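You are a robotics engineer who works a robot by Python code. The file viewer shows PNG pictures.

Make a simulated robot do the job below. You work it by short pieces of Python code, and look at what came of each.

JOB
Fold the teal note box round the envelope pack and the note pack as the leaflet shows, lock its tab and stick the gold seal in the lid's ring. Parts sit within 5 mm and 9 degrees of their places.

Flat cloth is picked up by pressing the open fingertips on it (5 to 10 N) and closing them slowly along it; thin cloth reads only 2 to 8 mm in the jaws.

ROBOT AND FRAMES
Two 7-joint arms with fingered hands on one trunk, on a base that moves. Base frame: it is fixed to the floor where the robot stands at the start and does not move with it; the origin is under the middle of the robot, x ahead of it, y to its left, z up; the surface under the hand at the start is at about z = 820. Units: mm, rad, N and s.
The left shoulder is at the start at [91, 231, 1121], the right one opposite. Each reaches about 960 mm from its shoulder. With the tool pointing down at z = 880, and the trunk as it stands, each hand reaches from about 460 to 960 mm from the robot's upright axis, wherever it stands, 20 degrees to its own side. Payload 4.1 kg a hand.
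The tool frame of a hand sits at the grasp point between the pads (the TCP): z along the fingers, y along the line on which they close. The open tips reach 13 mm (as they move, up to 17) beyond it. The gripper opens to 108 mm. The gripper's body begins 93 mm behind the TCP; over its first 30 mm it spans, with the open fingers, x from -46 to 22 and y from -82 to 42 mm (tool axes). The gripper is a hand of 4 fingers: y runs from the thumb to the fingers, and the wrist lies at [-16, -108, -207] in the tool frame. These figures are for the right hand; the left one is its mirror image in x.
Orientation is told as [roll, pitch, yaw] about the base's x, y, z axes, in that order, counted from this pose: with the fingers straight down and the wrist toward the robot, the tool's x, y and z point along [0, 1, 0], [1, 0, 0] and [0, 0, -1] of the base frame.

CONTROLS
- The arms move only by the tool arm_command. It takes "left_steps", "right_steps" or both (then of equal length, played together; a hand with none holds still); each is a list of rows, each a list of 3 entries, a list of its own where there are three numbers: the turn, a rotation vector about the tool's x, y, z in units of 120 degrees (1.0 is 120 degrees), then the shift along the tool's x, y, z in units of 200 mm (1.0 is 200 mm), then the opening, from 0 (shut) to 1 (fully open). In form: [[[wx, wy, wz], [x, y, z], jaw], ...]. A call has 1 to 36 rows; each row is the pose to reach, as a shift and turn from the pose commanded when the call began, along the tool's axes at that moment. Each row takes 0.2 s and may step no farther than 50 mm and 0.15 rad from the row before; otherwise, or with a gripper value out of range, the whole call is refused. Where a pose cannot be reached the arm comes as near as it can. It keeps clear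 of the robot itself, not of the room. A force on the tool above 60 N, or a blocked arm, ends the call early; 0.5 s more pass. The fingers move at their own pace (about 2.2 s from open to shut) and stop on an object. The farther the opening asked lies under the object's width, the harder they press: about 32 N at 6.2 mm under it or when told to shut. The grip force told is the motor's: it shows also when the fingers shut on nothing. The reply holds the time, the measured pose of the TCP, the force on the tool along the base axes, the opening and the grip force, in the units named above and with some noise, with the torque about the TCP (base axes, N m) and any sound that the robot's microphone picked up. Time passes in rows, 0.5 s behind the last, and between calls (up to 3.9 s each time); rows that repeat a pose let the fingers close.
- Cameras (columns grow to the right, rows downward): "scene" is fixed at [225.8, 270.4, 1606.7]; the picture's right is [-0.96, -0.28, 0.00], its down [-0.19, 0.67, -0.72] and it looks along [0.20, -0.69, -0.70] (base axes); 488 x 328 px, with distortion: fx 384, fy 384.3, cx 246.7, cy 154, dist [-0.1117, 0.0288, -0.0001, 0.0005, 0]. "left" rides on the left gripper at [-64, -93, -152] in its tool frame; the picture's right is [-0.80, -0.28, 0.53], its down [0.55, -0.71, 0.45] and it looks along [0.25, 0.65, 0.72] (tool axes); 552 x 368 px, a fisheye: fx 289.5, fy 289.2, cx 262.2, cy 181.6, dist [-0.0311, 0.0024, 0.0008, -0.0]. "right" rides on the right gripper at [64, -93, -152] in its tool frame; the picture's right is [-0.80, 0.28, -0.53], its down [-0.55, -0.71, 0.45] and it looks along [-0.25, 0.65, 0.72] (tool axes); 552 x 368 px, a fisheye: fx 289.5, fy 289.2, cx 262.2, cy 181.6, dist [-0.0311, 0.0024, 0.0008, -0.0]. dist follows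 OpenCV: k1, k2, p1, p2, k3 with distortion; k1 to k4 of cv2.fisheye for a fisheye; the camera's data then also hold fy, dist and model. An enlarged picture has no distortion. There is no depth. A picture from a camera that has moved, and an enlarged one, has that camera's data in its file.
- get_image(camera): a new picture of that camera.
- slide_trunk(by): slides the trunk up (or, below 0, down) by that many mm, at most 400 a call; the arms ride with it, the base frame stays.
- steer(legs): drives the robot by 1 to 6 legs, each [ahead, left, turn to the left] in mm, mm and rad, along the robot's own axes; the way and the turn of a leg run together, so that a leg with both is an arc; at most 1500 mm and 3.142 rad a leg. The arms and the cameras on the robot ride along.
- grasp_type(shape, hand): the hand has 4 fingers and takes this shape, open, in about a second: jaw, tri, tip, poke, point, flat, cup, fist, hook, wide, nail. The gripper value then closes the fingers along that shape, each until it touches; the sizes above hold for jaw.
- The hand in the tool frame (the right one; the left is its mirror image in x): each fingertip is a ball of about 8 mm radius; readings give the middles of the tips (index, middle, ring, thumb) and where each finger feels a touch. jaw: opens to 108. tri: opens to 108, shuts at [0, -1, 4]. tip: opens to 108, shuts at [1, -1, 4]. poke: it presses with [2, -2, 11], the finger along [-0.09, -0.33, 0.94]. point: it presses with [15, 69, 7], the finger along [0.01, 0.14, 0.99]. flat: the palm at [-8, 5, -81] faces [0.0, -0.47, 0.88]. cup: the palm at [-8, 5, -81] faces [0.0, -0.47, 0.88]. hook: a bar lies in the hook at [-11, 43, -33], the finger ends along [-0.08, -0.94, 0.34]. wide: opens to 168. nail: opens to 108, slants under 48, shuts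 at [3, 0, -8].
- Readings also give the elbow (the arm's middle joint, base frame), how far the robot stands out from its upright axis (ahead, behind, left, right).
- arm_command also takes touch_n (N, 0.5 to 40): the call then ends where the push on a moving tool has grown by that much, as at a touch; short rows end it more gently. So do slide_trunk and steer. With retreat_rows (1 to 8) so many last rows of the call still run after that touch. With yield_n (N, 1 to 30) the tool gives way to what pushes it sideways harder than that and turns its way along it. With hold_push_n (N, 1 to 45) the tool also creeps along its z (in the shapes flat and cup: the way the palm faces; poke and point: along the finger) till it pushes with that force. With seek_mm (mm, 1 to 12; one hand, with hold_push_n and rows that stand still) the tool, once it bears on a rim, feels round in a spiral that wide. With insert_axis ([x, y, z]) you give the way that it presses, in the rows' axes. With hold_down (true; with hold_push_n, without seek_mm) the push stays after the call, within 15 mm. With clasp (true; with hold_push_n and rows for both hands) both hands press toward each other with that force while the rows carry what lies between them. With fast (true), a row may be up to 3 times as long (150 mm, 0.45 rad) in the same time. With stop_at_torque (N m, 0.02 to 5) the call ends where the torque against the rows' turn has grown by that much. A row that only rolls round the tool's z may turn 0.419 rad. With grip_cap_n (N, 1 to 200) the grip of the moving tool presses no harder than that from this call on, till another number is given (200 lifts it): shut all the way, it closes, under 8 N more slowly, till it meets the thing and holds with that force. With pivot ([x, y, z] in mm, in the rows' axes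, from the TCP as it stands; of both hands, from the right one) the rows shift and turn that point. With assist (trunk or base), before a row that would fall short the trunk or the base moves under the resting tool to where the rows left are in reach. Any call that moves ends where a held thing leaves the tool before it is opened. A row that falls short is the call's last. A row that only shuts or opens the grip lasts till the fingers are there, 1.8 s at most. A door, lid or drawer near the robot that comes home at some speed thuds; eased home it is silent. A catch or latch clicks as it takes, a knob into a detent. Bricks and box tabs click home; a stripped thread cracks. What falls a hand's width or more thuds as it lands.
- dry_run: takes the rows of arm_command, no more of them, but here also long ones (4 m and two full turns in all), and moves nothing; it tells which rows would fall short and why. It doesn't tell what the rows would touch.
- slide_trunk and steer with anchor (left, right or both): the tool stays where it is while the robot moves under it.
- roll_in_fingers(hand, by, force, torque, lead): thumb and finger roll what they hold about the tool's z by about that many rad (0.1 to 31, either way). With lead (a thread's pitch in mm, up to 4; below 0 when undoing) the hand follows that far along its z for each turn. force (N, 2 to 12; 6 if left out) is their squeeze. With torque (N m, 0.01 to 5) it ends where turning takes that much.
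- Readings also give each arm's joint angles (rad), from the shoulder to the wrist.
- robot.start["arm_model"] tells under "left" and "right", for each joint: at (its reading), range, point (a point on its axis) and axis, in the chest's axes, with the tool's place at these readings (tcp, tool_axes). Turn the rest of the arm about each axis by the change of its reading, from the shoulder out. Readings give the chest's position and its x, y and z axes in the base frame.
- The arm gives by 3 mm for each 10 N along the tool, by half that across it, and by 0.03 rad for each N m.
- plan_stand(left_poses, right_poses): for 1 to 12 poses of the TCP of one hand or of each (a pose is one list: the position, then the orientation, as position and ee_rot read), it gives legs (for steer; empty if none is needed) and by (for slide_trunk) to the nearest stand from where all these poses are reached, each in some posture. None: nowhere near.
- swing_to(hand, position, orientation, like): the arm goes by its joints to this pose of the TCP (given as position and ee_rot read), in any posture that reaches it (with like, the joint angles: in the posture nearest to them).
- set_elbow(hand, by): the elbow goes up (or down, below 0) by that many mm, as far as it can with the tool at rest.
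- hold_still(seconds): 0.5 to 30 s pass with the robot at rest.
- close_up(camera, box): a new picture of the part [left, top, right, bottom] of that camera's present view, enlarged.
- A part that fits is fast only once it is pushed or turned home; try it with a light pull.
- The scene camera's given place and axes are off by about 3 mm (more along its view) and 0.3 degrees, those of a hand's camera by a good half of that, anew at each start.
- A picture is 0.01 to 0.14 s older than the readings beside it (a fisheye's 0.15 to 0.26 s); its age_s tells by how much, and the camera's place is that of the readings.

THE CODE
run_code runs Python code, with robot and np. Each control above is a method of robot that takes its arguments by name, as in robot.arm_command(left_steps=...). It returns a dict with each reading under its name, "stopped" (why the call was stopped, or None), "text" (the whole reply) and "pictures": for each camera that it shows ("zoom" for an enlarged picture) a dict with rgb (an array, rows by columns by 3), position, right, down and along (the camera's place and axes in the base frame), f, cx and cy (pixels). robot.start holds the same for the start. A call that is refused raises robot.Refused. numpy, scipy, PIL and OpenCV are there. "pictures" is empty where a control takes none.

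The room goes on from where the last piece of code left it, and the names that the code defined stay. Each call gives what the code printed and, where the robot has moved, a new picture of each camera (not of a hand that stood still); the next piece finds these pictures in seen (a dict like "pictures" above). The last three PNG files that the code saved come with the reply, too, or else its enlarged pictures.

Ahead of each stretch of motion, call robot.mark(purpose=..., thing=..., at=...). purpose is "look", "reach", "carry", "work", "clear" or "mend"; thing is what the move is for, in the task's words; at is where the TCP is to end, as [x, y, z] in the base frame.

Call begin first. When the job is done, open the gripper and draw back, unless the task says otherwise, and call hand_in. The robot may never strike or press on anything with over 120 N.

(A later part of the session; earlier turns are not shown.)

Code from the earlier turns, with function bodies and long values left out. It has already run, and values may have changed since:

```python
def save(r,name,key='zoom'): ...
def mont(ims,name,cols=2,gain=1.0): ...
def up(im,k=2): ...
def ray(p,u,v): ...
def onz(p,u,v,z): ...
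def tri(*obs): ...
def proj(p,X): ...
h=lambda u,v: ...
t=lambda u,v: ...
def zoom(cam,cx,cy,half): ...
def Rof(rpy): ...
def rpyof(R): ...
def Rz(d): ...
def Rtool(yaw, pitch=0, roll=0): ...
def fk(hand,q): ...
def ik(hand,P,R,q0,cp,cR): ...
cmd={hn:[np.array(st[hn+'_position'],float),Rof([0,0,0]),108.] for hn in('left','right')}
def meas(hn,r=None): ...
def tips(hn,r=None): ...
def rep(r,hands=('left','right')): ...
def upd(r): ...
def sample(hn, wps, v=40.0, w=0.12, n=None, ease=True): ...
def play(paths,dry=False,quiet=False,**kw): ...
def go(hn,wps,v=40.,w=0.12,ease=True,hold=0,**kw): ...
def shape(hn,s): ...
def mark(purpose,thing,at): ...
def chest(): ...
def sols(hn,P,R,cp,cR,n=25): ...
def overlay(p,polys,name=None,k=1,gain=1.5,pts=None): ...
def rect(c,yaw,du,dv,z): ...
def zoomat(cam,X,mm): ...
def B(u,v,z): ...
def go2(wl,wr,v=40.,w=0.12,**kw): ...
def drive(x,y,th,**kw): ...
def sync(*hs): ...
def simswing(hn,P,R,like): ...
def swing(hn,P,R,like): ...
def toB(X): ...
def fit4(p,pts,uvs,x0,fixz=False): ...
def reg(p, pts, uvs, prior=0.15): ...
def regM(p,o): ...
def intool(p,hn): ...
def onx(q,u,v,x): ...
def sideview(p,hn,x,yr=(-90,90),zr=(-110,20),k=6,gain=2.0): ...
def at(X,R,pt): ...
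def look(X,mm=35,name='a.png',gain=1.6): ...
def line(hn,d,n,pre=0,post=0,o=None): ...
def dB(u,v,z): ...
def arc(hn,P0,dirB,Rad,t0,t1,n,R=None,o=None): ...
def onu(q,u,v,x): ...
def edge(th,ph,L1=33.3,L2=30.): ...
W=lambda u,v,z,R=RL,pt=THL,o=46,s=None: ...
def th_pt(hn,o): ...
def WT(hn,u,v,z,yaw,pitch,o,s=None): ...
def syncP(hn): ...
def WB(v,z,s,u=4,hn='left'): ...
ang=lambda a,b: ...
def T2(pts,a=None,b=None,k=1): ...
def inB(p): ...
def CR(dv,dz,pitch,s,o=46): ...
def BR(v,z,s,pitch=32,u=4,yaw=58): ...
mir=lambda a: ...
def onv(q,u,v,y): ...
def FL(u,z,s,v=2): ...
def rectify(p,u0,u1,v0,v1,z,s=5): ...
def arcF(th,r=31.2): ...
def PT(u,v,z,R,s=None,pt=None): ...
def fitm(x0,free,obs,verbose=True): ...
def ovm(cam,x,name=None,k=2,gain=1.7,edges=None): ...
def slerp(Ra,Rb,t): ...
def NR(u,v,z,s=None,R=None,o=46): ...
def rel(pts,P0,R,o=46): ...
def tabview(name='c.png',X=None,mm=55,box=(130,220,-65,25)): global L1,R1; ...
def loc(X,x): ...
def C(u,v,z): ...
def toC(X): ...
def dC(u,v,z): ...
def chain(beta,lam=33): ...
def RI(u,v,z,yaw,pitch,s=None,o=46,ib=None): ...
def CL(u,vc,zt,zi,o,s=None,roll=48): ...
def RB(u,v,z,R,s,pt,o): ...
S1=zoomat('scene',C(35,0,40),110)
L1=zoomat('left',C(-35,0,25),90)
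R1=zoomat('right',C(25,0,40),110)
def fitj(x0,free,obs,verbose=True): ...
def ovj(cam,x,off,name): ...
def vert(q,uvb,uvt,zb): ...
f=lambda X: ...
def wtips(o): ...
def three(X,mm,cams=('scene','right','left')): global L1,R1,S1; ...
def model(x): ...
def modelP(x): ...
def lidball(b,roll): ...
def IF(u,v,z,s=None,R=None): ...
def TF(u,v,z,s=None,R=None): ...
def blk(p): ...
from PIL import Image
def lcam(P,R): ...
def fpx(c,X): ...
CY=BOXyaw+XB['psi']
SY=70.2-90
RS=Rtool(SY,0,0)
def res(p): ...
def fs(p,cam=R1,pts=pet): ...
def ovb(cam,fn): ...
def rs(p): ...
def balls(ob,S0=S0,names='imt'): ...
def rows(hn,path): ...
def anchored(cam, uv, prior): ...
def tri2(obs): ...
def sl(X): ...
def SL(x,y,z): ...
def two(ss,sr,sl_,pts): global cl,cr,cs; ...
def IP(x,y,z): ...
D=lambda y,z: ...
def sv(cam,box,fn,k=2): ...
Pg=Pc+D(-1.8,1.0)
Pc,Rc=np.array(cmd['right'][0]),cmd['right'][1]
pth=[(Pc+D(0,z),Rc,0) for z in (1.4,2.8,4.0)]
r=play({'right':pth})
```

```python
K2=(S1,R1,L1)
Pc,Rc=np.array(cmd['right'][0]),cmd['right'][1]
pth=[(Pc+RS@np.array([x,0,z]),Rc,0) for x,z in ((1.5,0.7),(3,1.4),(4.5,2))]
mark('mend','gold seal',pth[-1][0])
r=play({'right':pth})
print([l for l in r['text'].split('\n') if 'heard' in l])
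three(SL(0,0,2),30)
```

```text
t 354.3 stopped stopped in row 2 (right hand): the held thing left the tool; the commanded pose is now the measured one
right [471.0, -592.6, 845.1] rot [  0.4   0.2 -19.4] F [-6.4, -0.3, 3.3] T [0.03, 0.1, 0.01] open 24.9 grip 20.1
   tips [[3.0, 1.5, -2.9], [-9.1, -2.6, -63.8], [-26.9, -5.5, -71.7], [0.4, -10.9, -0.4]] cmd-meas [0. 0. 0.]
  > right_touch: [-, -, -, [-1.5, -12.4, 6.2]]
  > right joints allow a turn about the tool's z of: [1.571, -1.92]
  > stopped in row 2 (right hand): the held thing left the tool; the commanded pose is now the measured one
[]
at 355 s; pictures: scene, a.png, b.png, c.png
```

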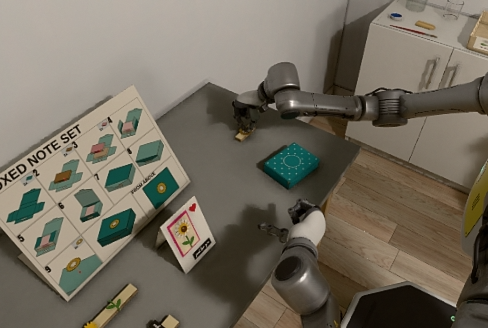

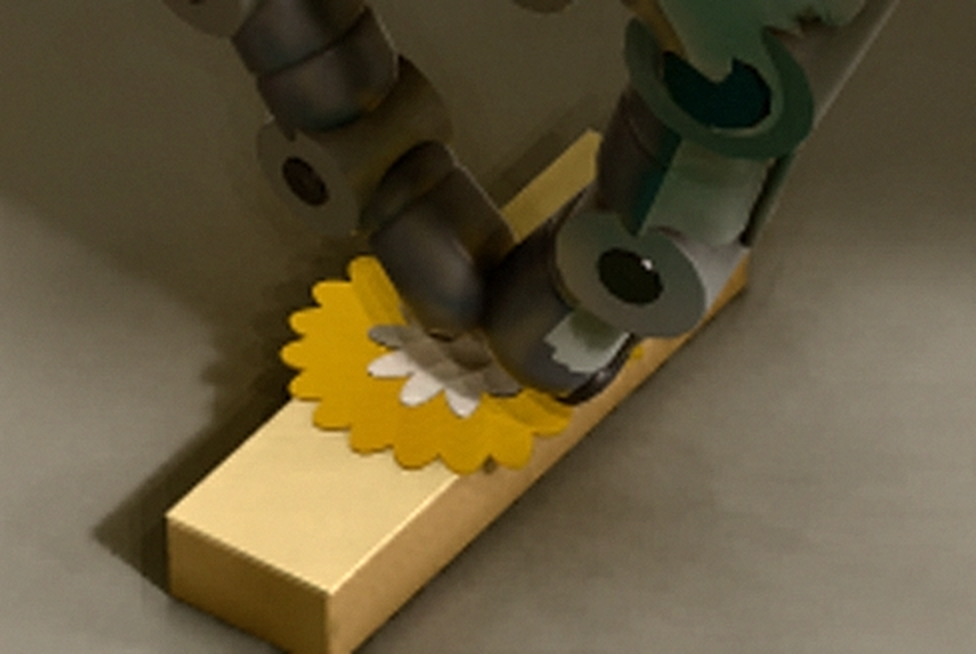

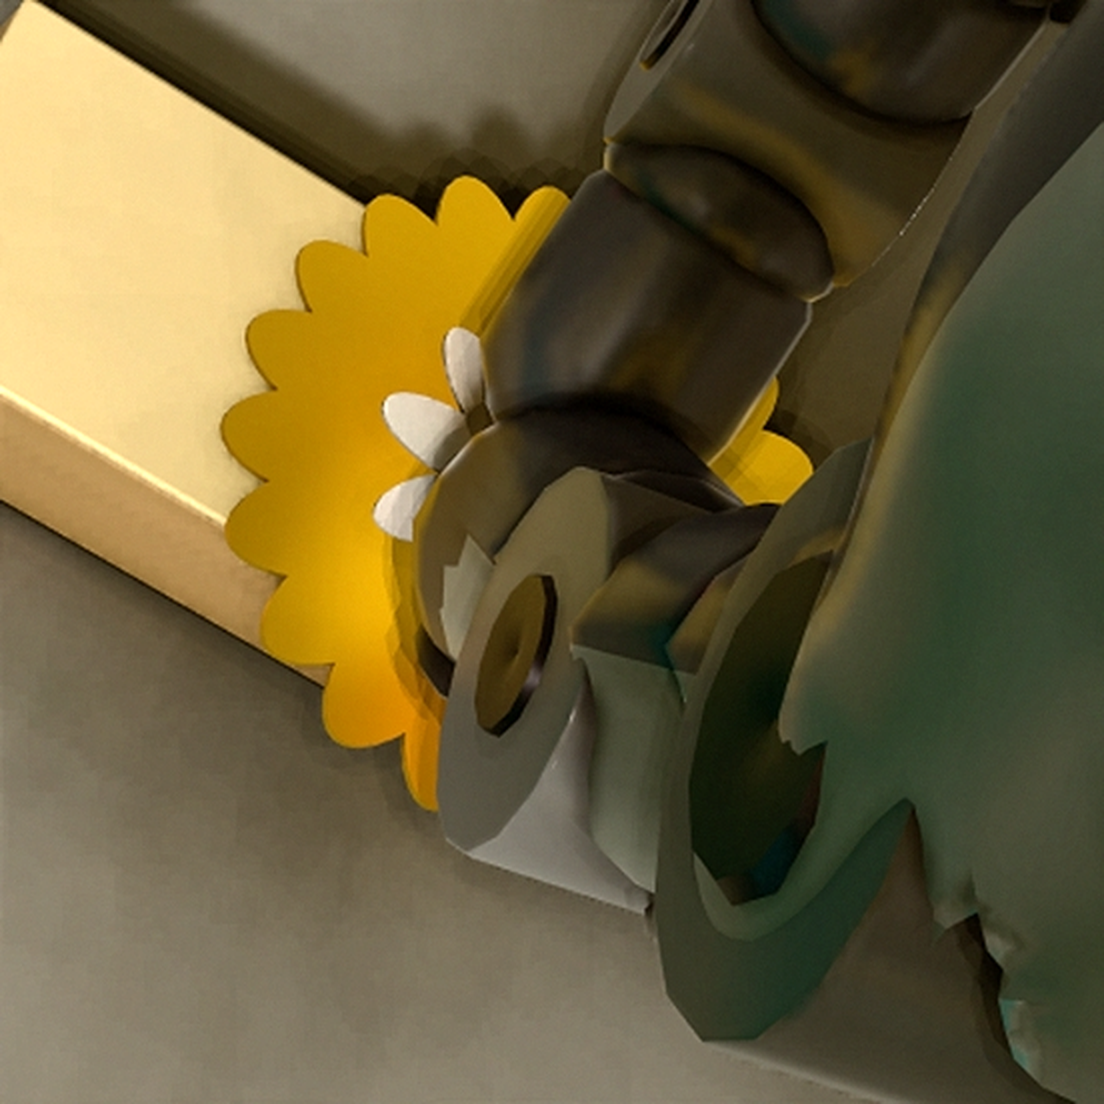

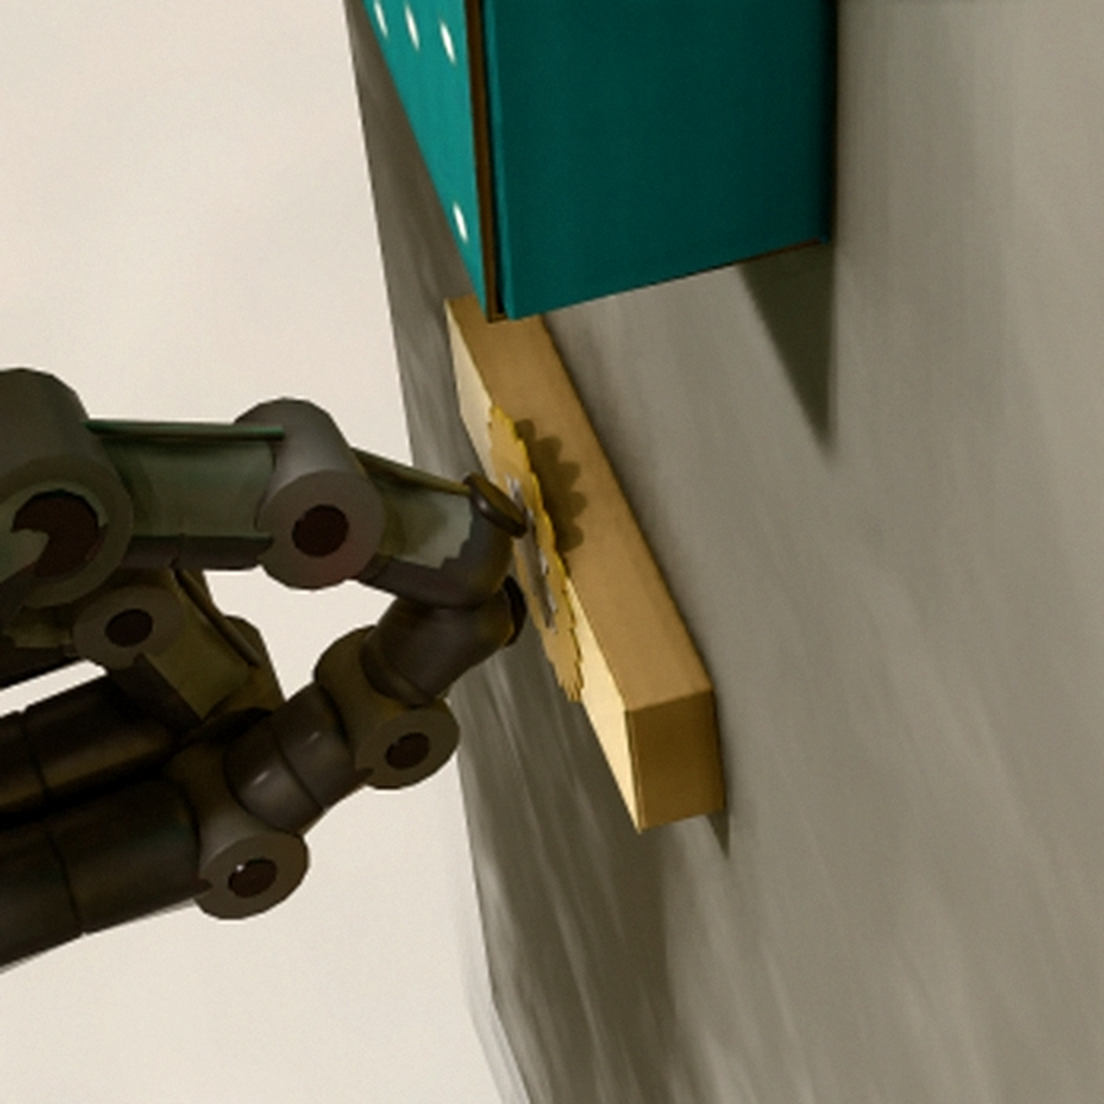

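```python
three(SL(0,-8,2),14)
for z in (S1,R1,L1): print(z.get('age_s'),z['f'])
def crop(z,X,fn,half=110):
    u,v=np.array(proj(z,X)).ravel(); a=z['rgb']; u0=int(max(0,u-half)); v0=int(max(0,v-half))
    im=Image.fromarray(a[v0:v0+2*half,u0:u0+2*half]).resize((880,880),Image.BICUBIC)
    im=Image.fromarray(np.clip(np.array(im).astype(float)*(200/np.percentile(np.array(im),99.5)),0,255).astype(np.uint8)); im.save(fn)
crop(S1,SL(0,-8,2)+[3.8,1,-.7],'a.png'); crop(L1,SL(0,-8,2)+[1,0,3],'c.png')
```

```text
0.043 5389.3
0.201 2059.2
0.21 2059.2
at 355 s; pictures: b.png, a.png, c.png
```

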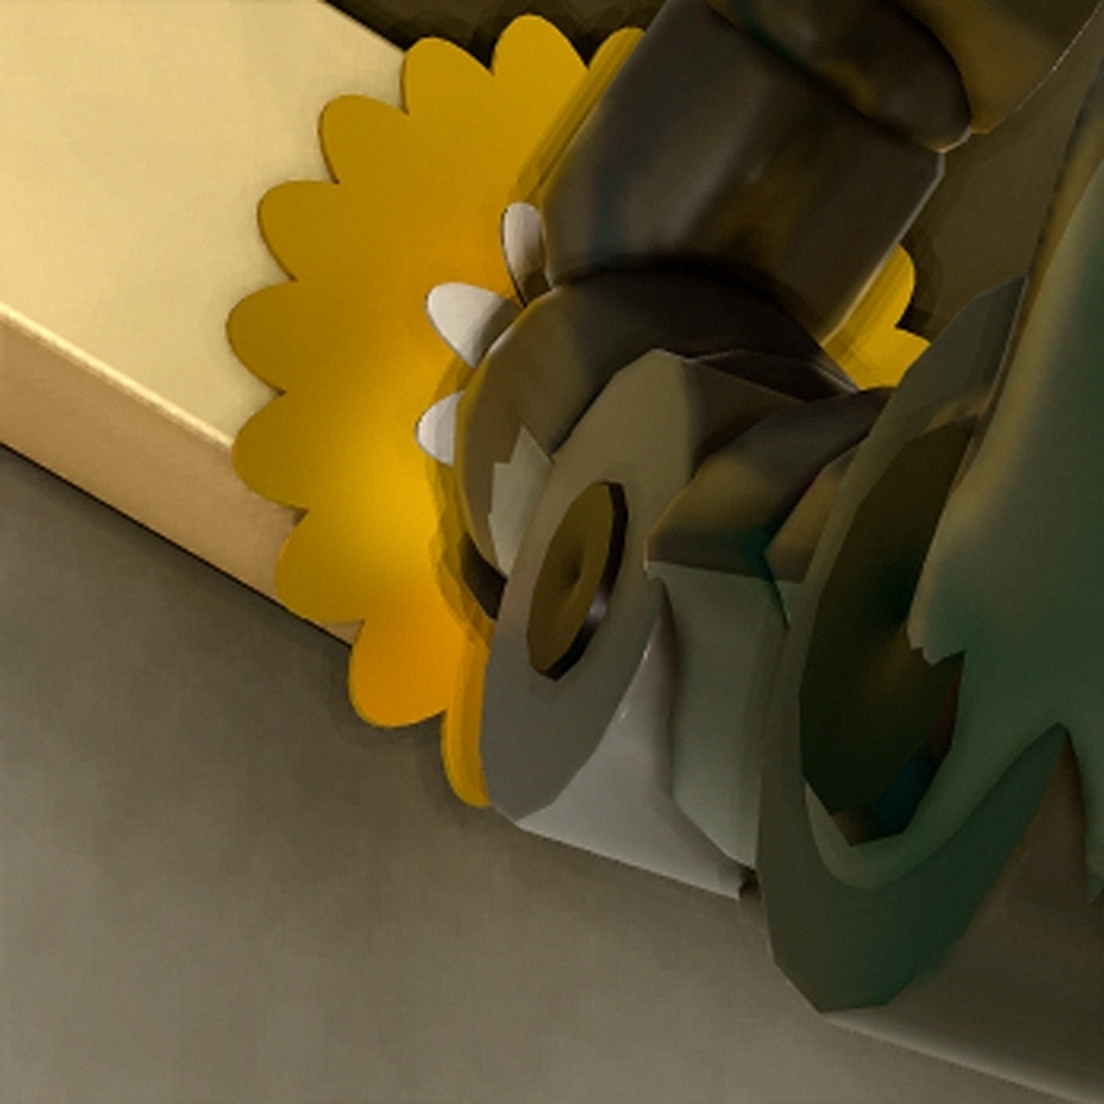

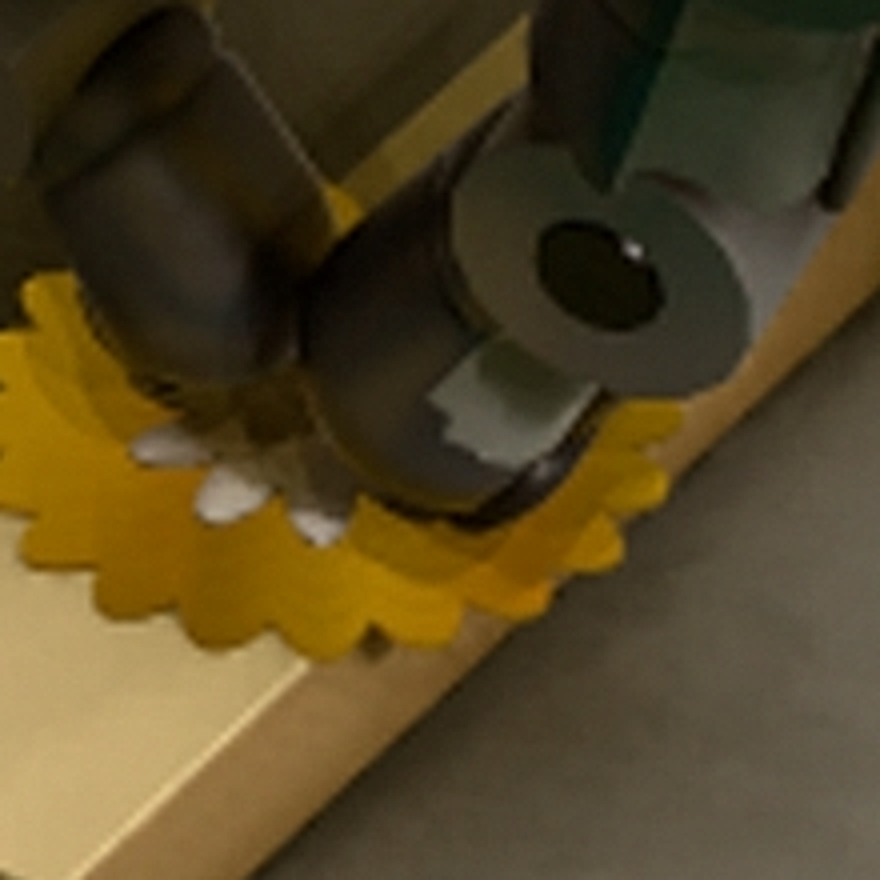

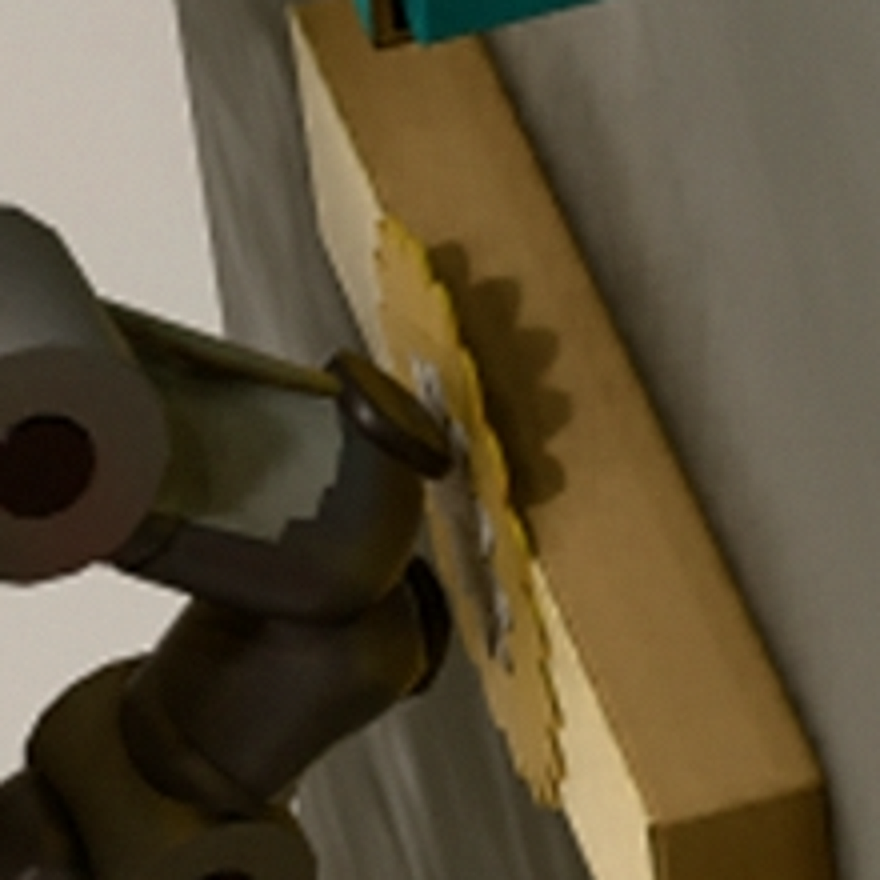

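```python
RN=Rtool(SY+90,0,0)
rr=rows('right',[(SL(0,0,40),slerp(RS,RN,0.5),47),(SL(0,0,30),RN,47),(SL(0,0,1),RN,47),(SL(0,0,60),RN,47),(C(0,0,70),Rtool(CY+90,0,0),47),(C(0,0,38),Rtool(CY+90,0,0),47)])
print(robot.dry_run(right_steps=rr)['text'])
```

```text
every row is in reach
right fingertips at the last pose, as now bent (base frame): [[312.0, -472.0, 854.0], [314.0, -490.0, 912.0], [328.0, -503.0, 921.0], [302.0, -491.0, 855.0]]
at 355 s; pictures: scene
```

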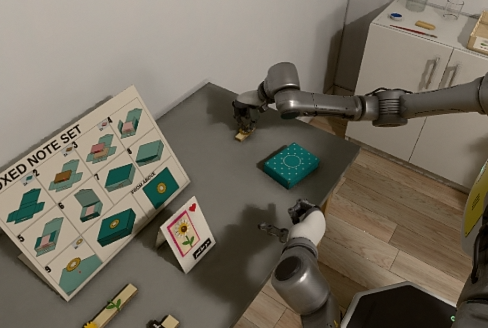

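```python
g=robot.get_image(camera='scene')['pictures']['scene']
print('cabinet',[np.round(onz(g,u,v,0)) for u,v in ((345,137),(440,174))])
syncP('right')
Pc,Rc=np.array(cmd['right'][0]),cmd['right'][1]
RT0=Rtool(SY,0,0)
wps=[(Pc+D(0,6),Rc,30,4),(SL(0,0,28),slerp(Rc,RN,0.35),60,8),(SL(0,0,30),RN,108,8)]
mark('mend','gold seal',wps[-1][0])
r=go('right',wps,w=0.13,quiet=True)
shape('right','nail')
wps=[(SL(0,0,22),RN,47,3),(SL(0,0,12),RN,47,3.5)]
mark('mend','gold seal',wps[-1][0])
r=go('right',wps,hold=1)
print([l for l in r['text'].split('\n') if 'elbow' in l])
three(SL(0,0,6),42)
```

```text
cabinet [array([  125., -1630.,     0.]), array([ -451., -1461.,    -0.])]
t 361.8 stopped None
right [474.6, -590.4, 843.0] rot [ 0.  -0.6 70.6] F [-0.7, 0.2, -0.5] T [-0.03, 0.02, 0.03] open 47.3 grip 0.0
   tips [[-0.2, 30.8, -8.9], [-9.1, -4.0, -51.2], [-26.7, -7.7, -60.7], [-2.2, -32.0, -9.2]] cmd-meas [-2.2 -0.6  1. ]
  > right joints allow a turn about the tool's z of: [3.142, -0.349]
['left_elbow: [96.2, 257.7, 1097.5]', 'right_elbow: [104.6, -718.0, 1028.9]']
at 362 s; pictures: scene, right, a.png, b.png, c.png
```

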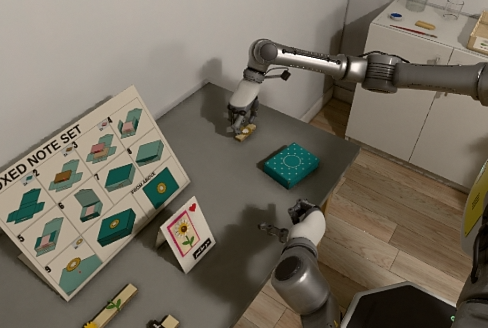

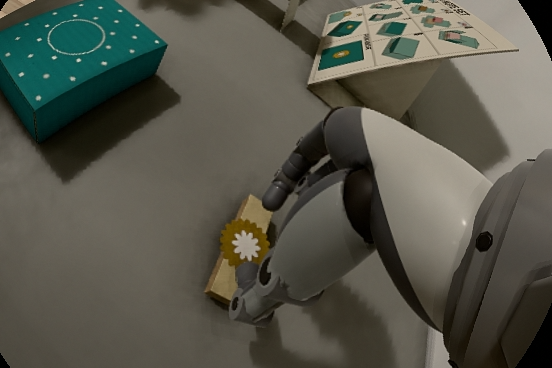

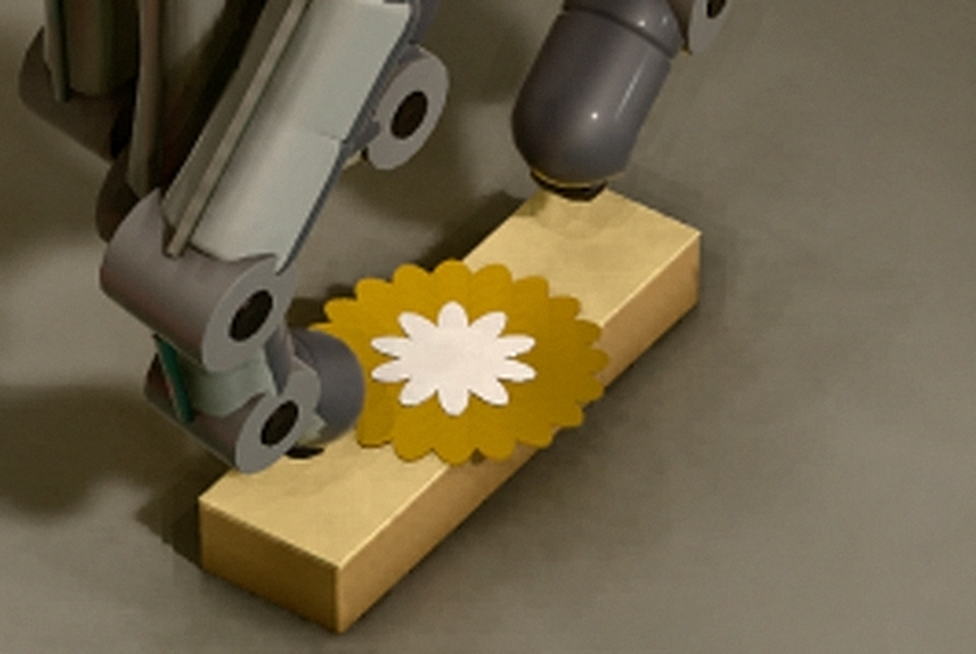

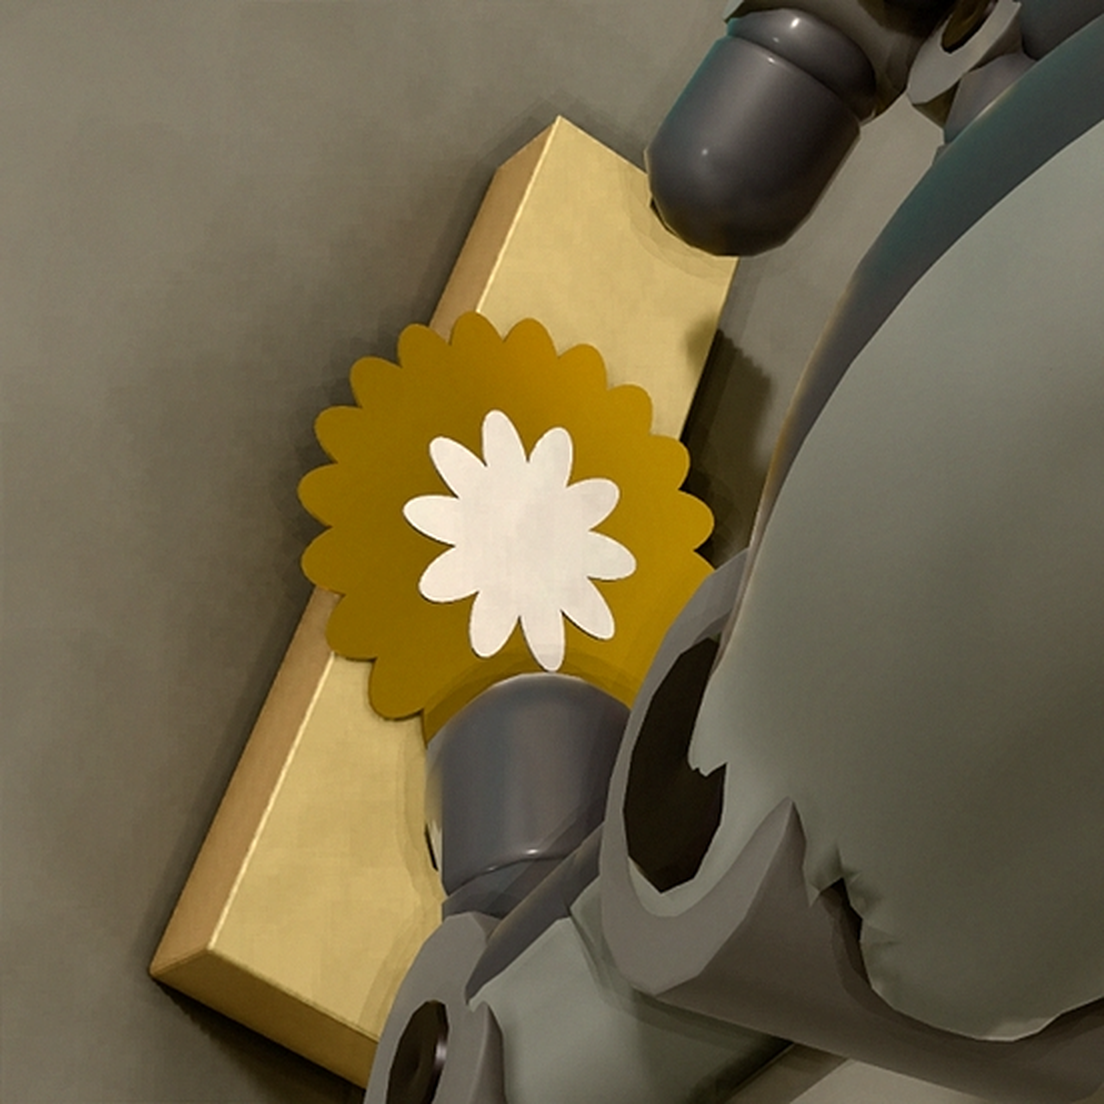

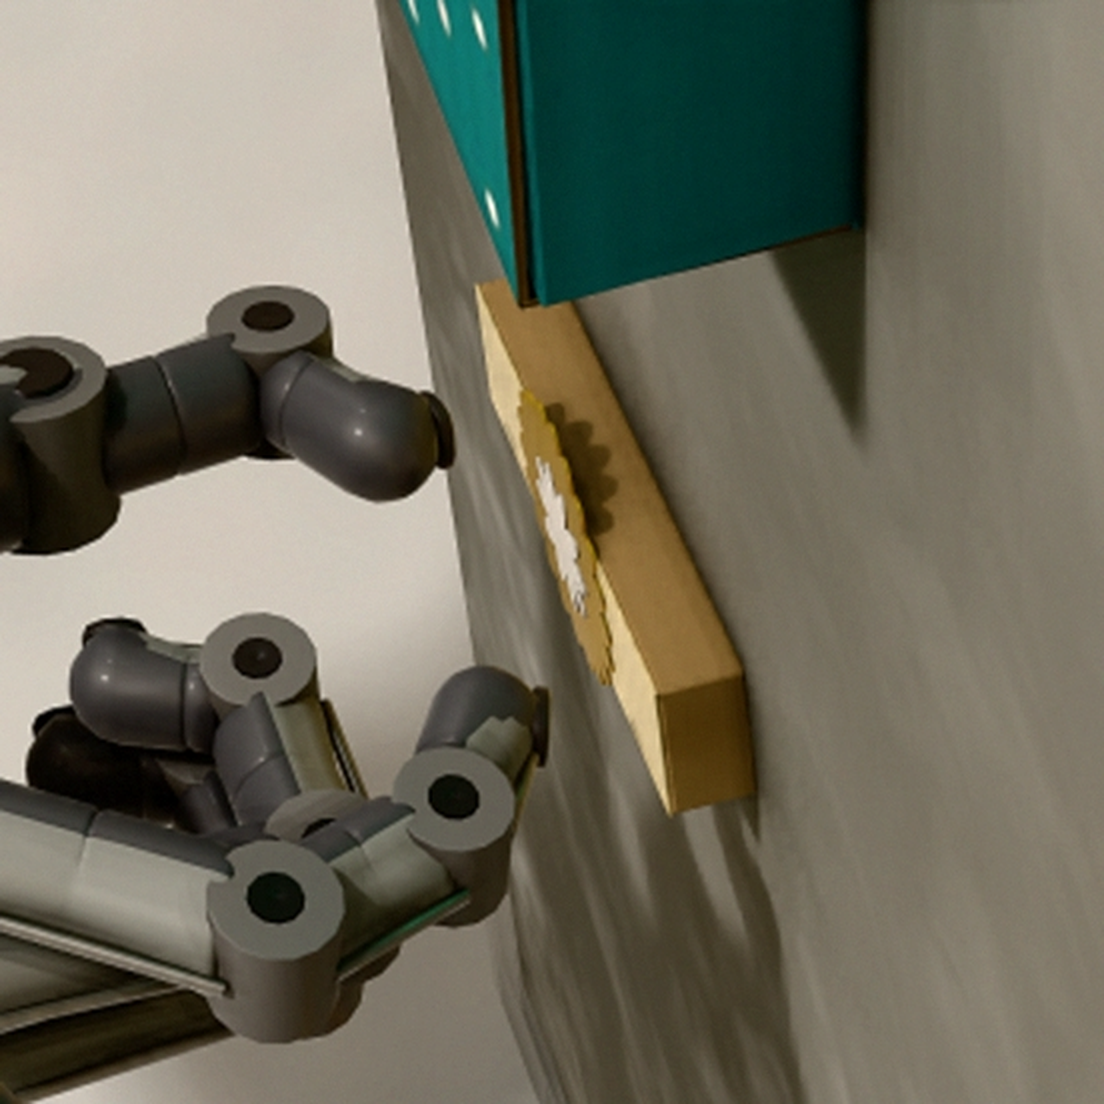

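```python
bb=two((454,358),(520,537),(561,535),{'i':((308,387),(735,167),(484,722)),'t':((571,124),(535,783),(384,446))})
mid=(bb['i']+bb['t'])/2
Pc,Rc=np.array(cmd['right'][0]),cmd['right'][1]
dd=SL(0,0,8.6)-mid; print(np.round(dd,1))
wps=[(Pc+dd*[1,1,0.55],Rc,47,3),(Pc+dd+[0,0,-2.5],Rc,47,1.5)]
mark('mend','gold seal',wps[-1][0])
r=go('right',wps,touch_n=2.5)
three(SL(0,0,2),40)
```

```text
i SL [30.5 -1.3 18.7] err 0.85 in tool [ 2.9 29.3 -7.4]
t SL [-26.4   1.2  18.6] err 0.8 in tool [  0.9 -27.6  -7.9]
[ -0.7  -1.9 -10.1]
t 363.6 stopped stopped in row 7 (right hand): the force on the tool changed by as much as was asked; the commanded pose now lies on the row's line, as far along as the tool got
right [471.2, -593.1, 832.7] rot [ 0.  -0.6 70.6] F [0.1, 0.0, 0.0] T [0.0, -0.03, 0.02] open 47.3 grip 0.1
   tips [[-0.2, 30.8, -8.9], [-9.1, -4.0, -51.2], [-26.7, -7.7, -60.7], [-2.2, -32.0, -9.2]] cmd-meas [0. 0. 0.]
  > right joints allow a turn about the tool's z of: [3.142, -0.349]
  > stopped in row 7 (right hand): the force on the tool changed by as much as was asked; the commanded pose now lies on the row's line, as far along as the tool got
at 364 s; pictures: scene, right, a.png, b.png, c.png
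```

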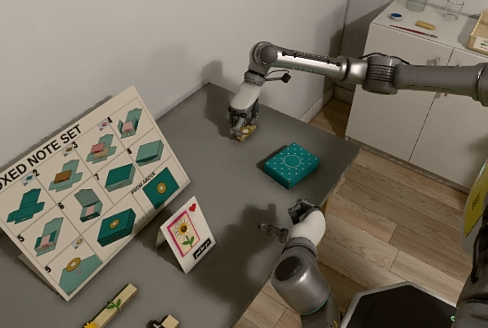

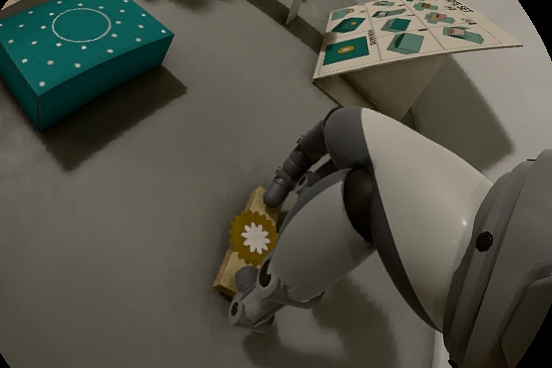

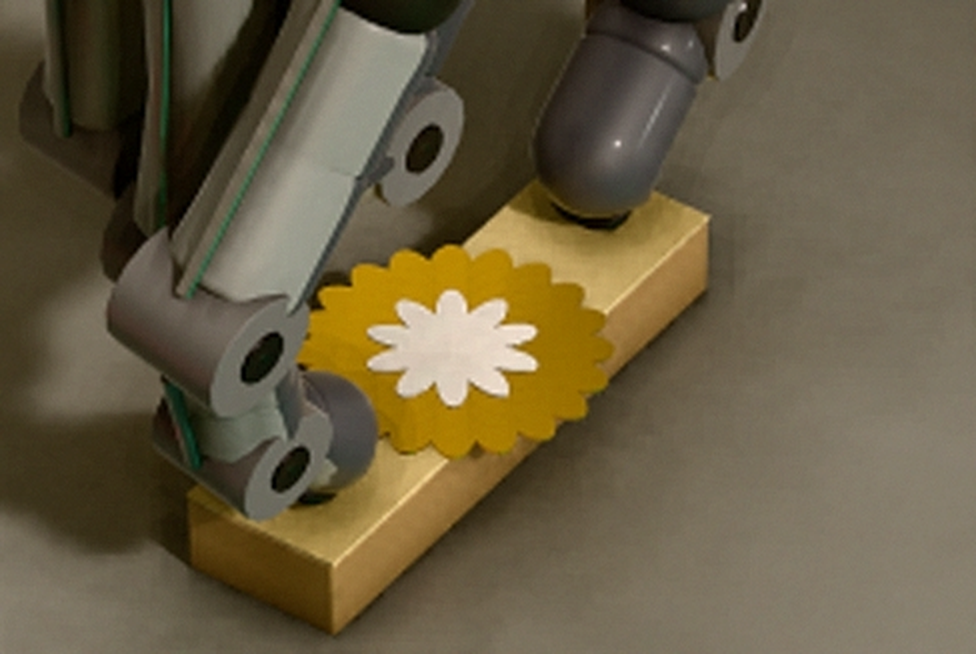

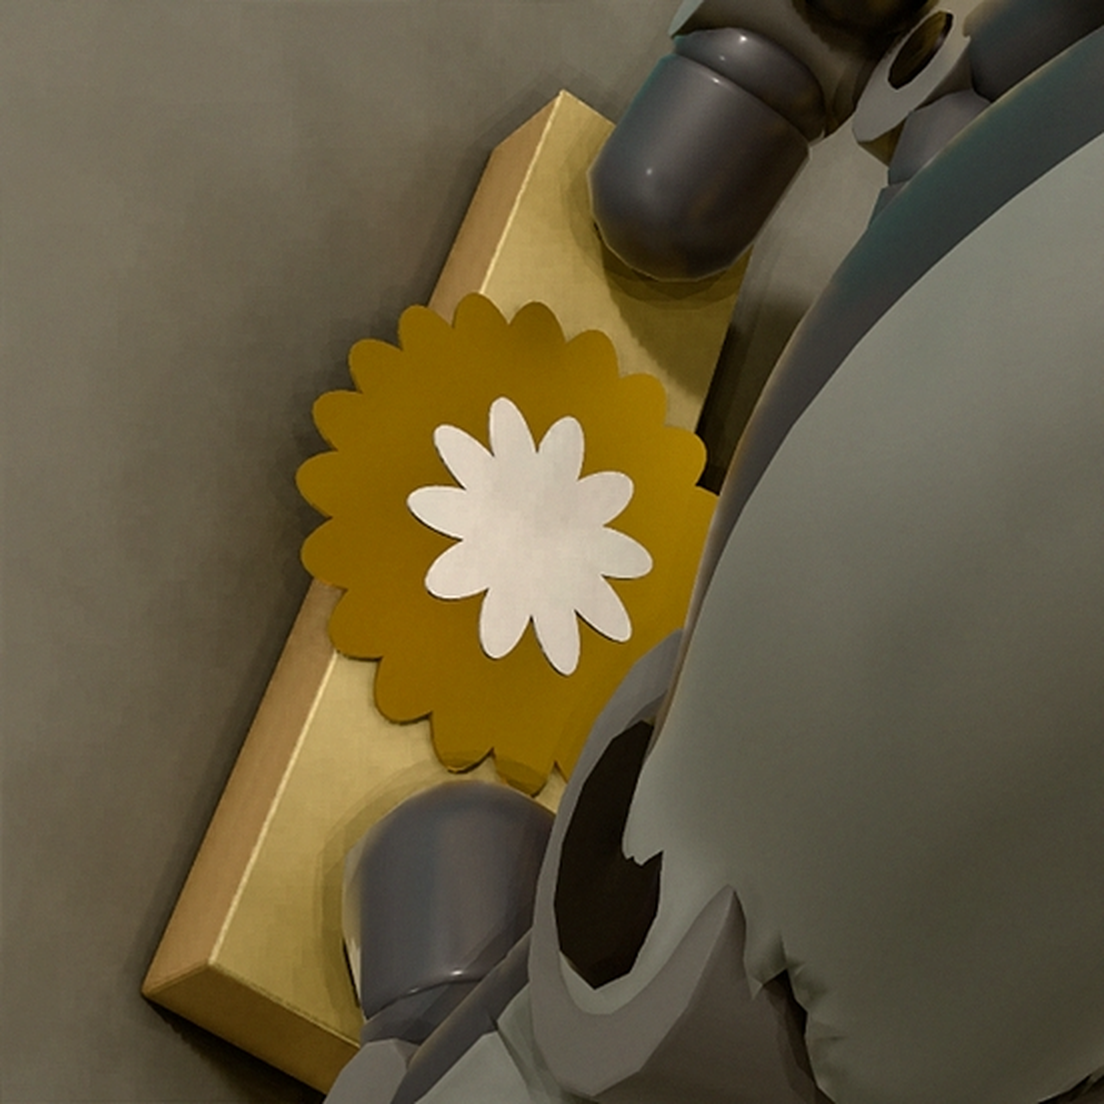

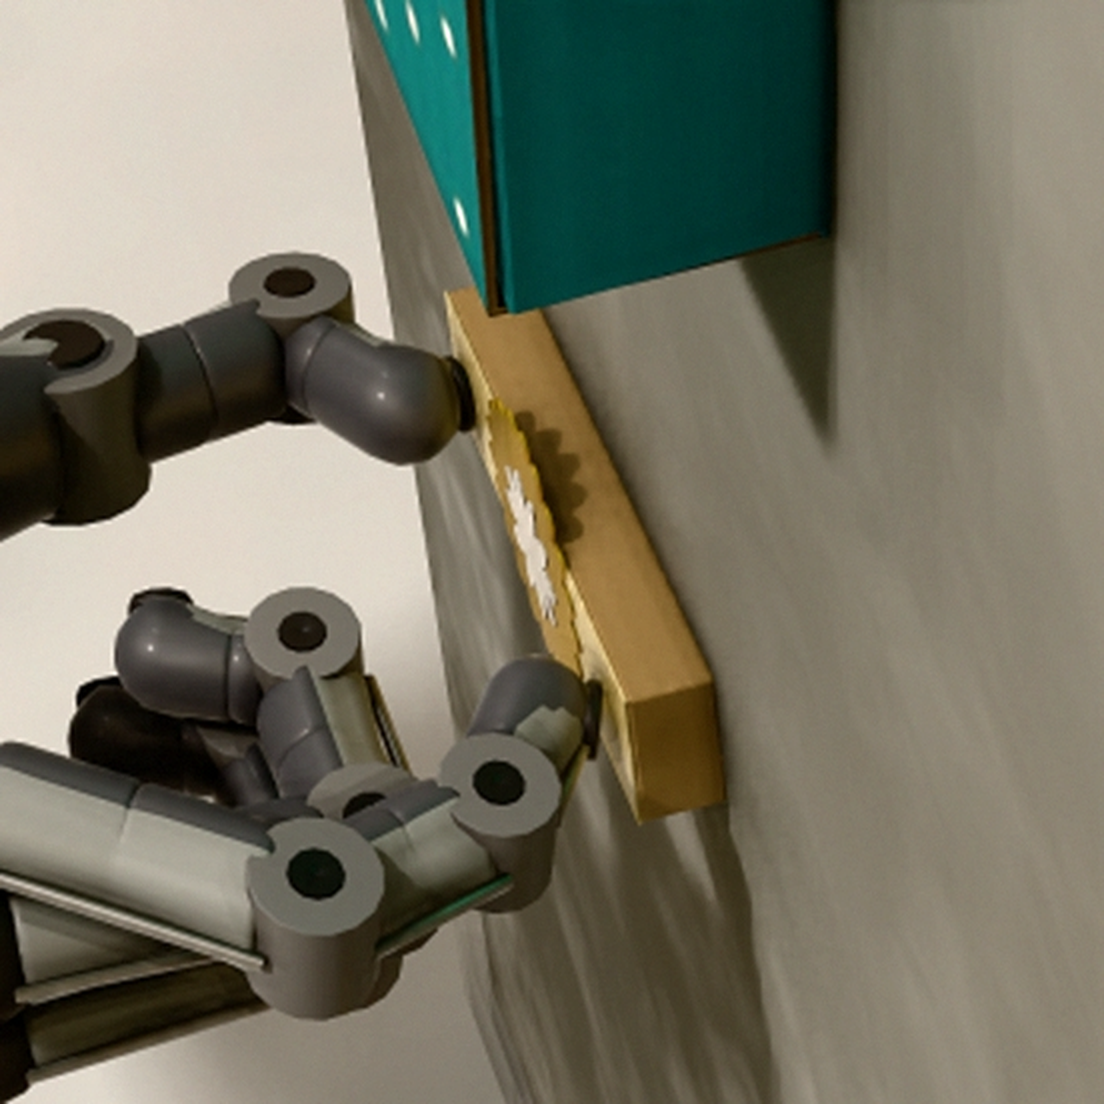

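```python
bb=two((452,347),(530,534),(530,546),{'i':((318,431),(683,188),(534,712)),'t':((595,152),(470,894),(405,410))})
mid=sl((bb['i']+bb['t'])/2); print(mid)
Pc,Rc=np.array(cmd['right'][0]),cmd['right'][1]
Pg=Pc+RS@np.array([-mid[0]*0.8,-mid[1],0])
mark('mend','gold seal',Pg)
r=play({'right':[(Pg,Rc,47),(Pg,Rc,47),(Pg,Rc,47)]+[(Pg,Rc,0)]*7},hold_push_n=3,grip_cap_n=6)
print([l for l in r['text'].split('\n') if 'heard' in l])
three(SL(0,0,2),34)
```

```text
i SL [29.9 -1.9  8.7] err 0.33 in tool [ 1.2 32.3 -7.7]
t SL [-31.5   1.    8.9] err 0.16 in tool [ -1.2 -29.1  -8.5]
[-0.8 -0.4  8.8]
t 366.4 stopped stopped in row 10 (right hand): the held thing left the tool; the commanded pose is now the measured one
right [472.7, -595.6, 831.5] rot [ 0.  -0.5 70.6] F [-0.7, -3.7, 1.0] T [-0.03, 0.0, 0.04] open 23.8 grip 6.2
   tips [[2.7, 13.3, -10.2], [-9.5, -2.6, -61.5], [-27.2, -5.5, -68.6], [0.1, -21.1, -10.2]] cmd-meas [0. 0. 0.]
  > left_mean force: [-0.17, -0.02, 0.22]
  > right_mean force: [0.65, -0.12, 2.82]
  > right_touch: [-, -, -, [0.5, -17.8, -0.9]]
  > right joints allow a turn about the tool's z of: [3.142, -0.349]
  > stopped in row 10 (right hand): the held thing left the tool; the commanded pose is now the measured one
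[]
at 366 s; pictures: scene, right, a.png, b.png, c.png
```

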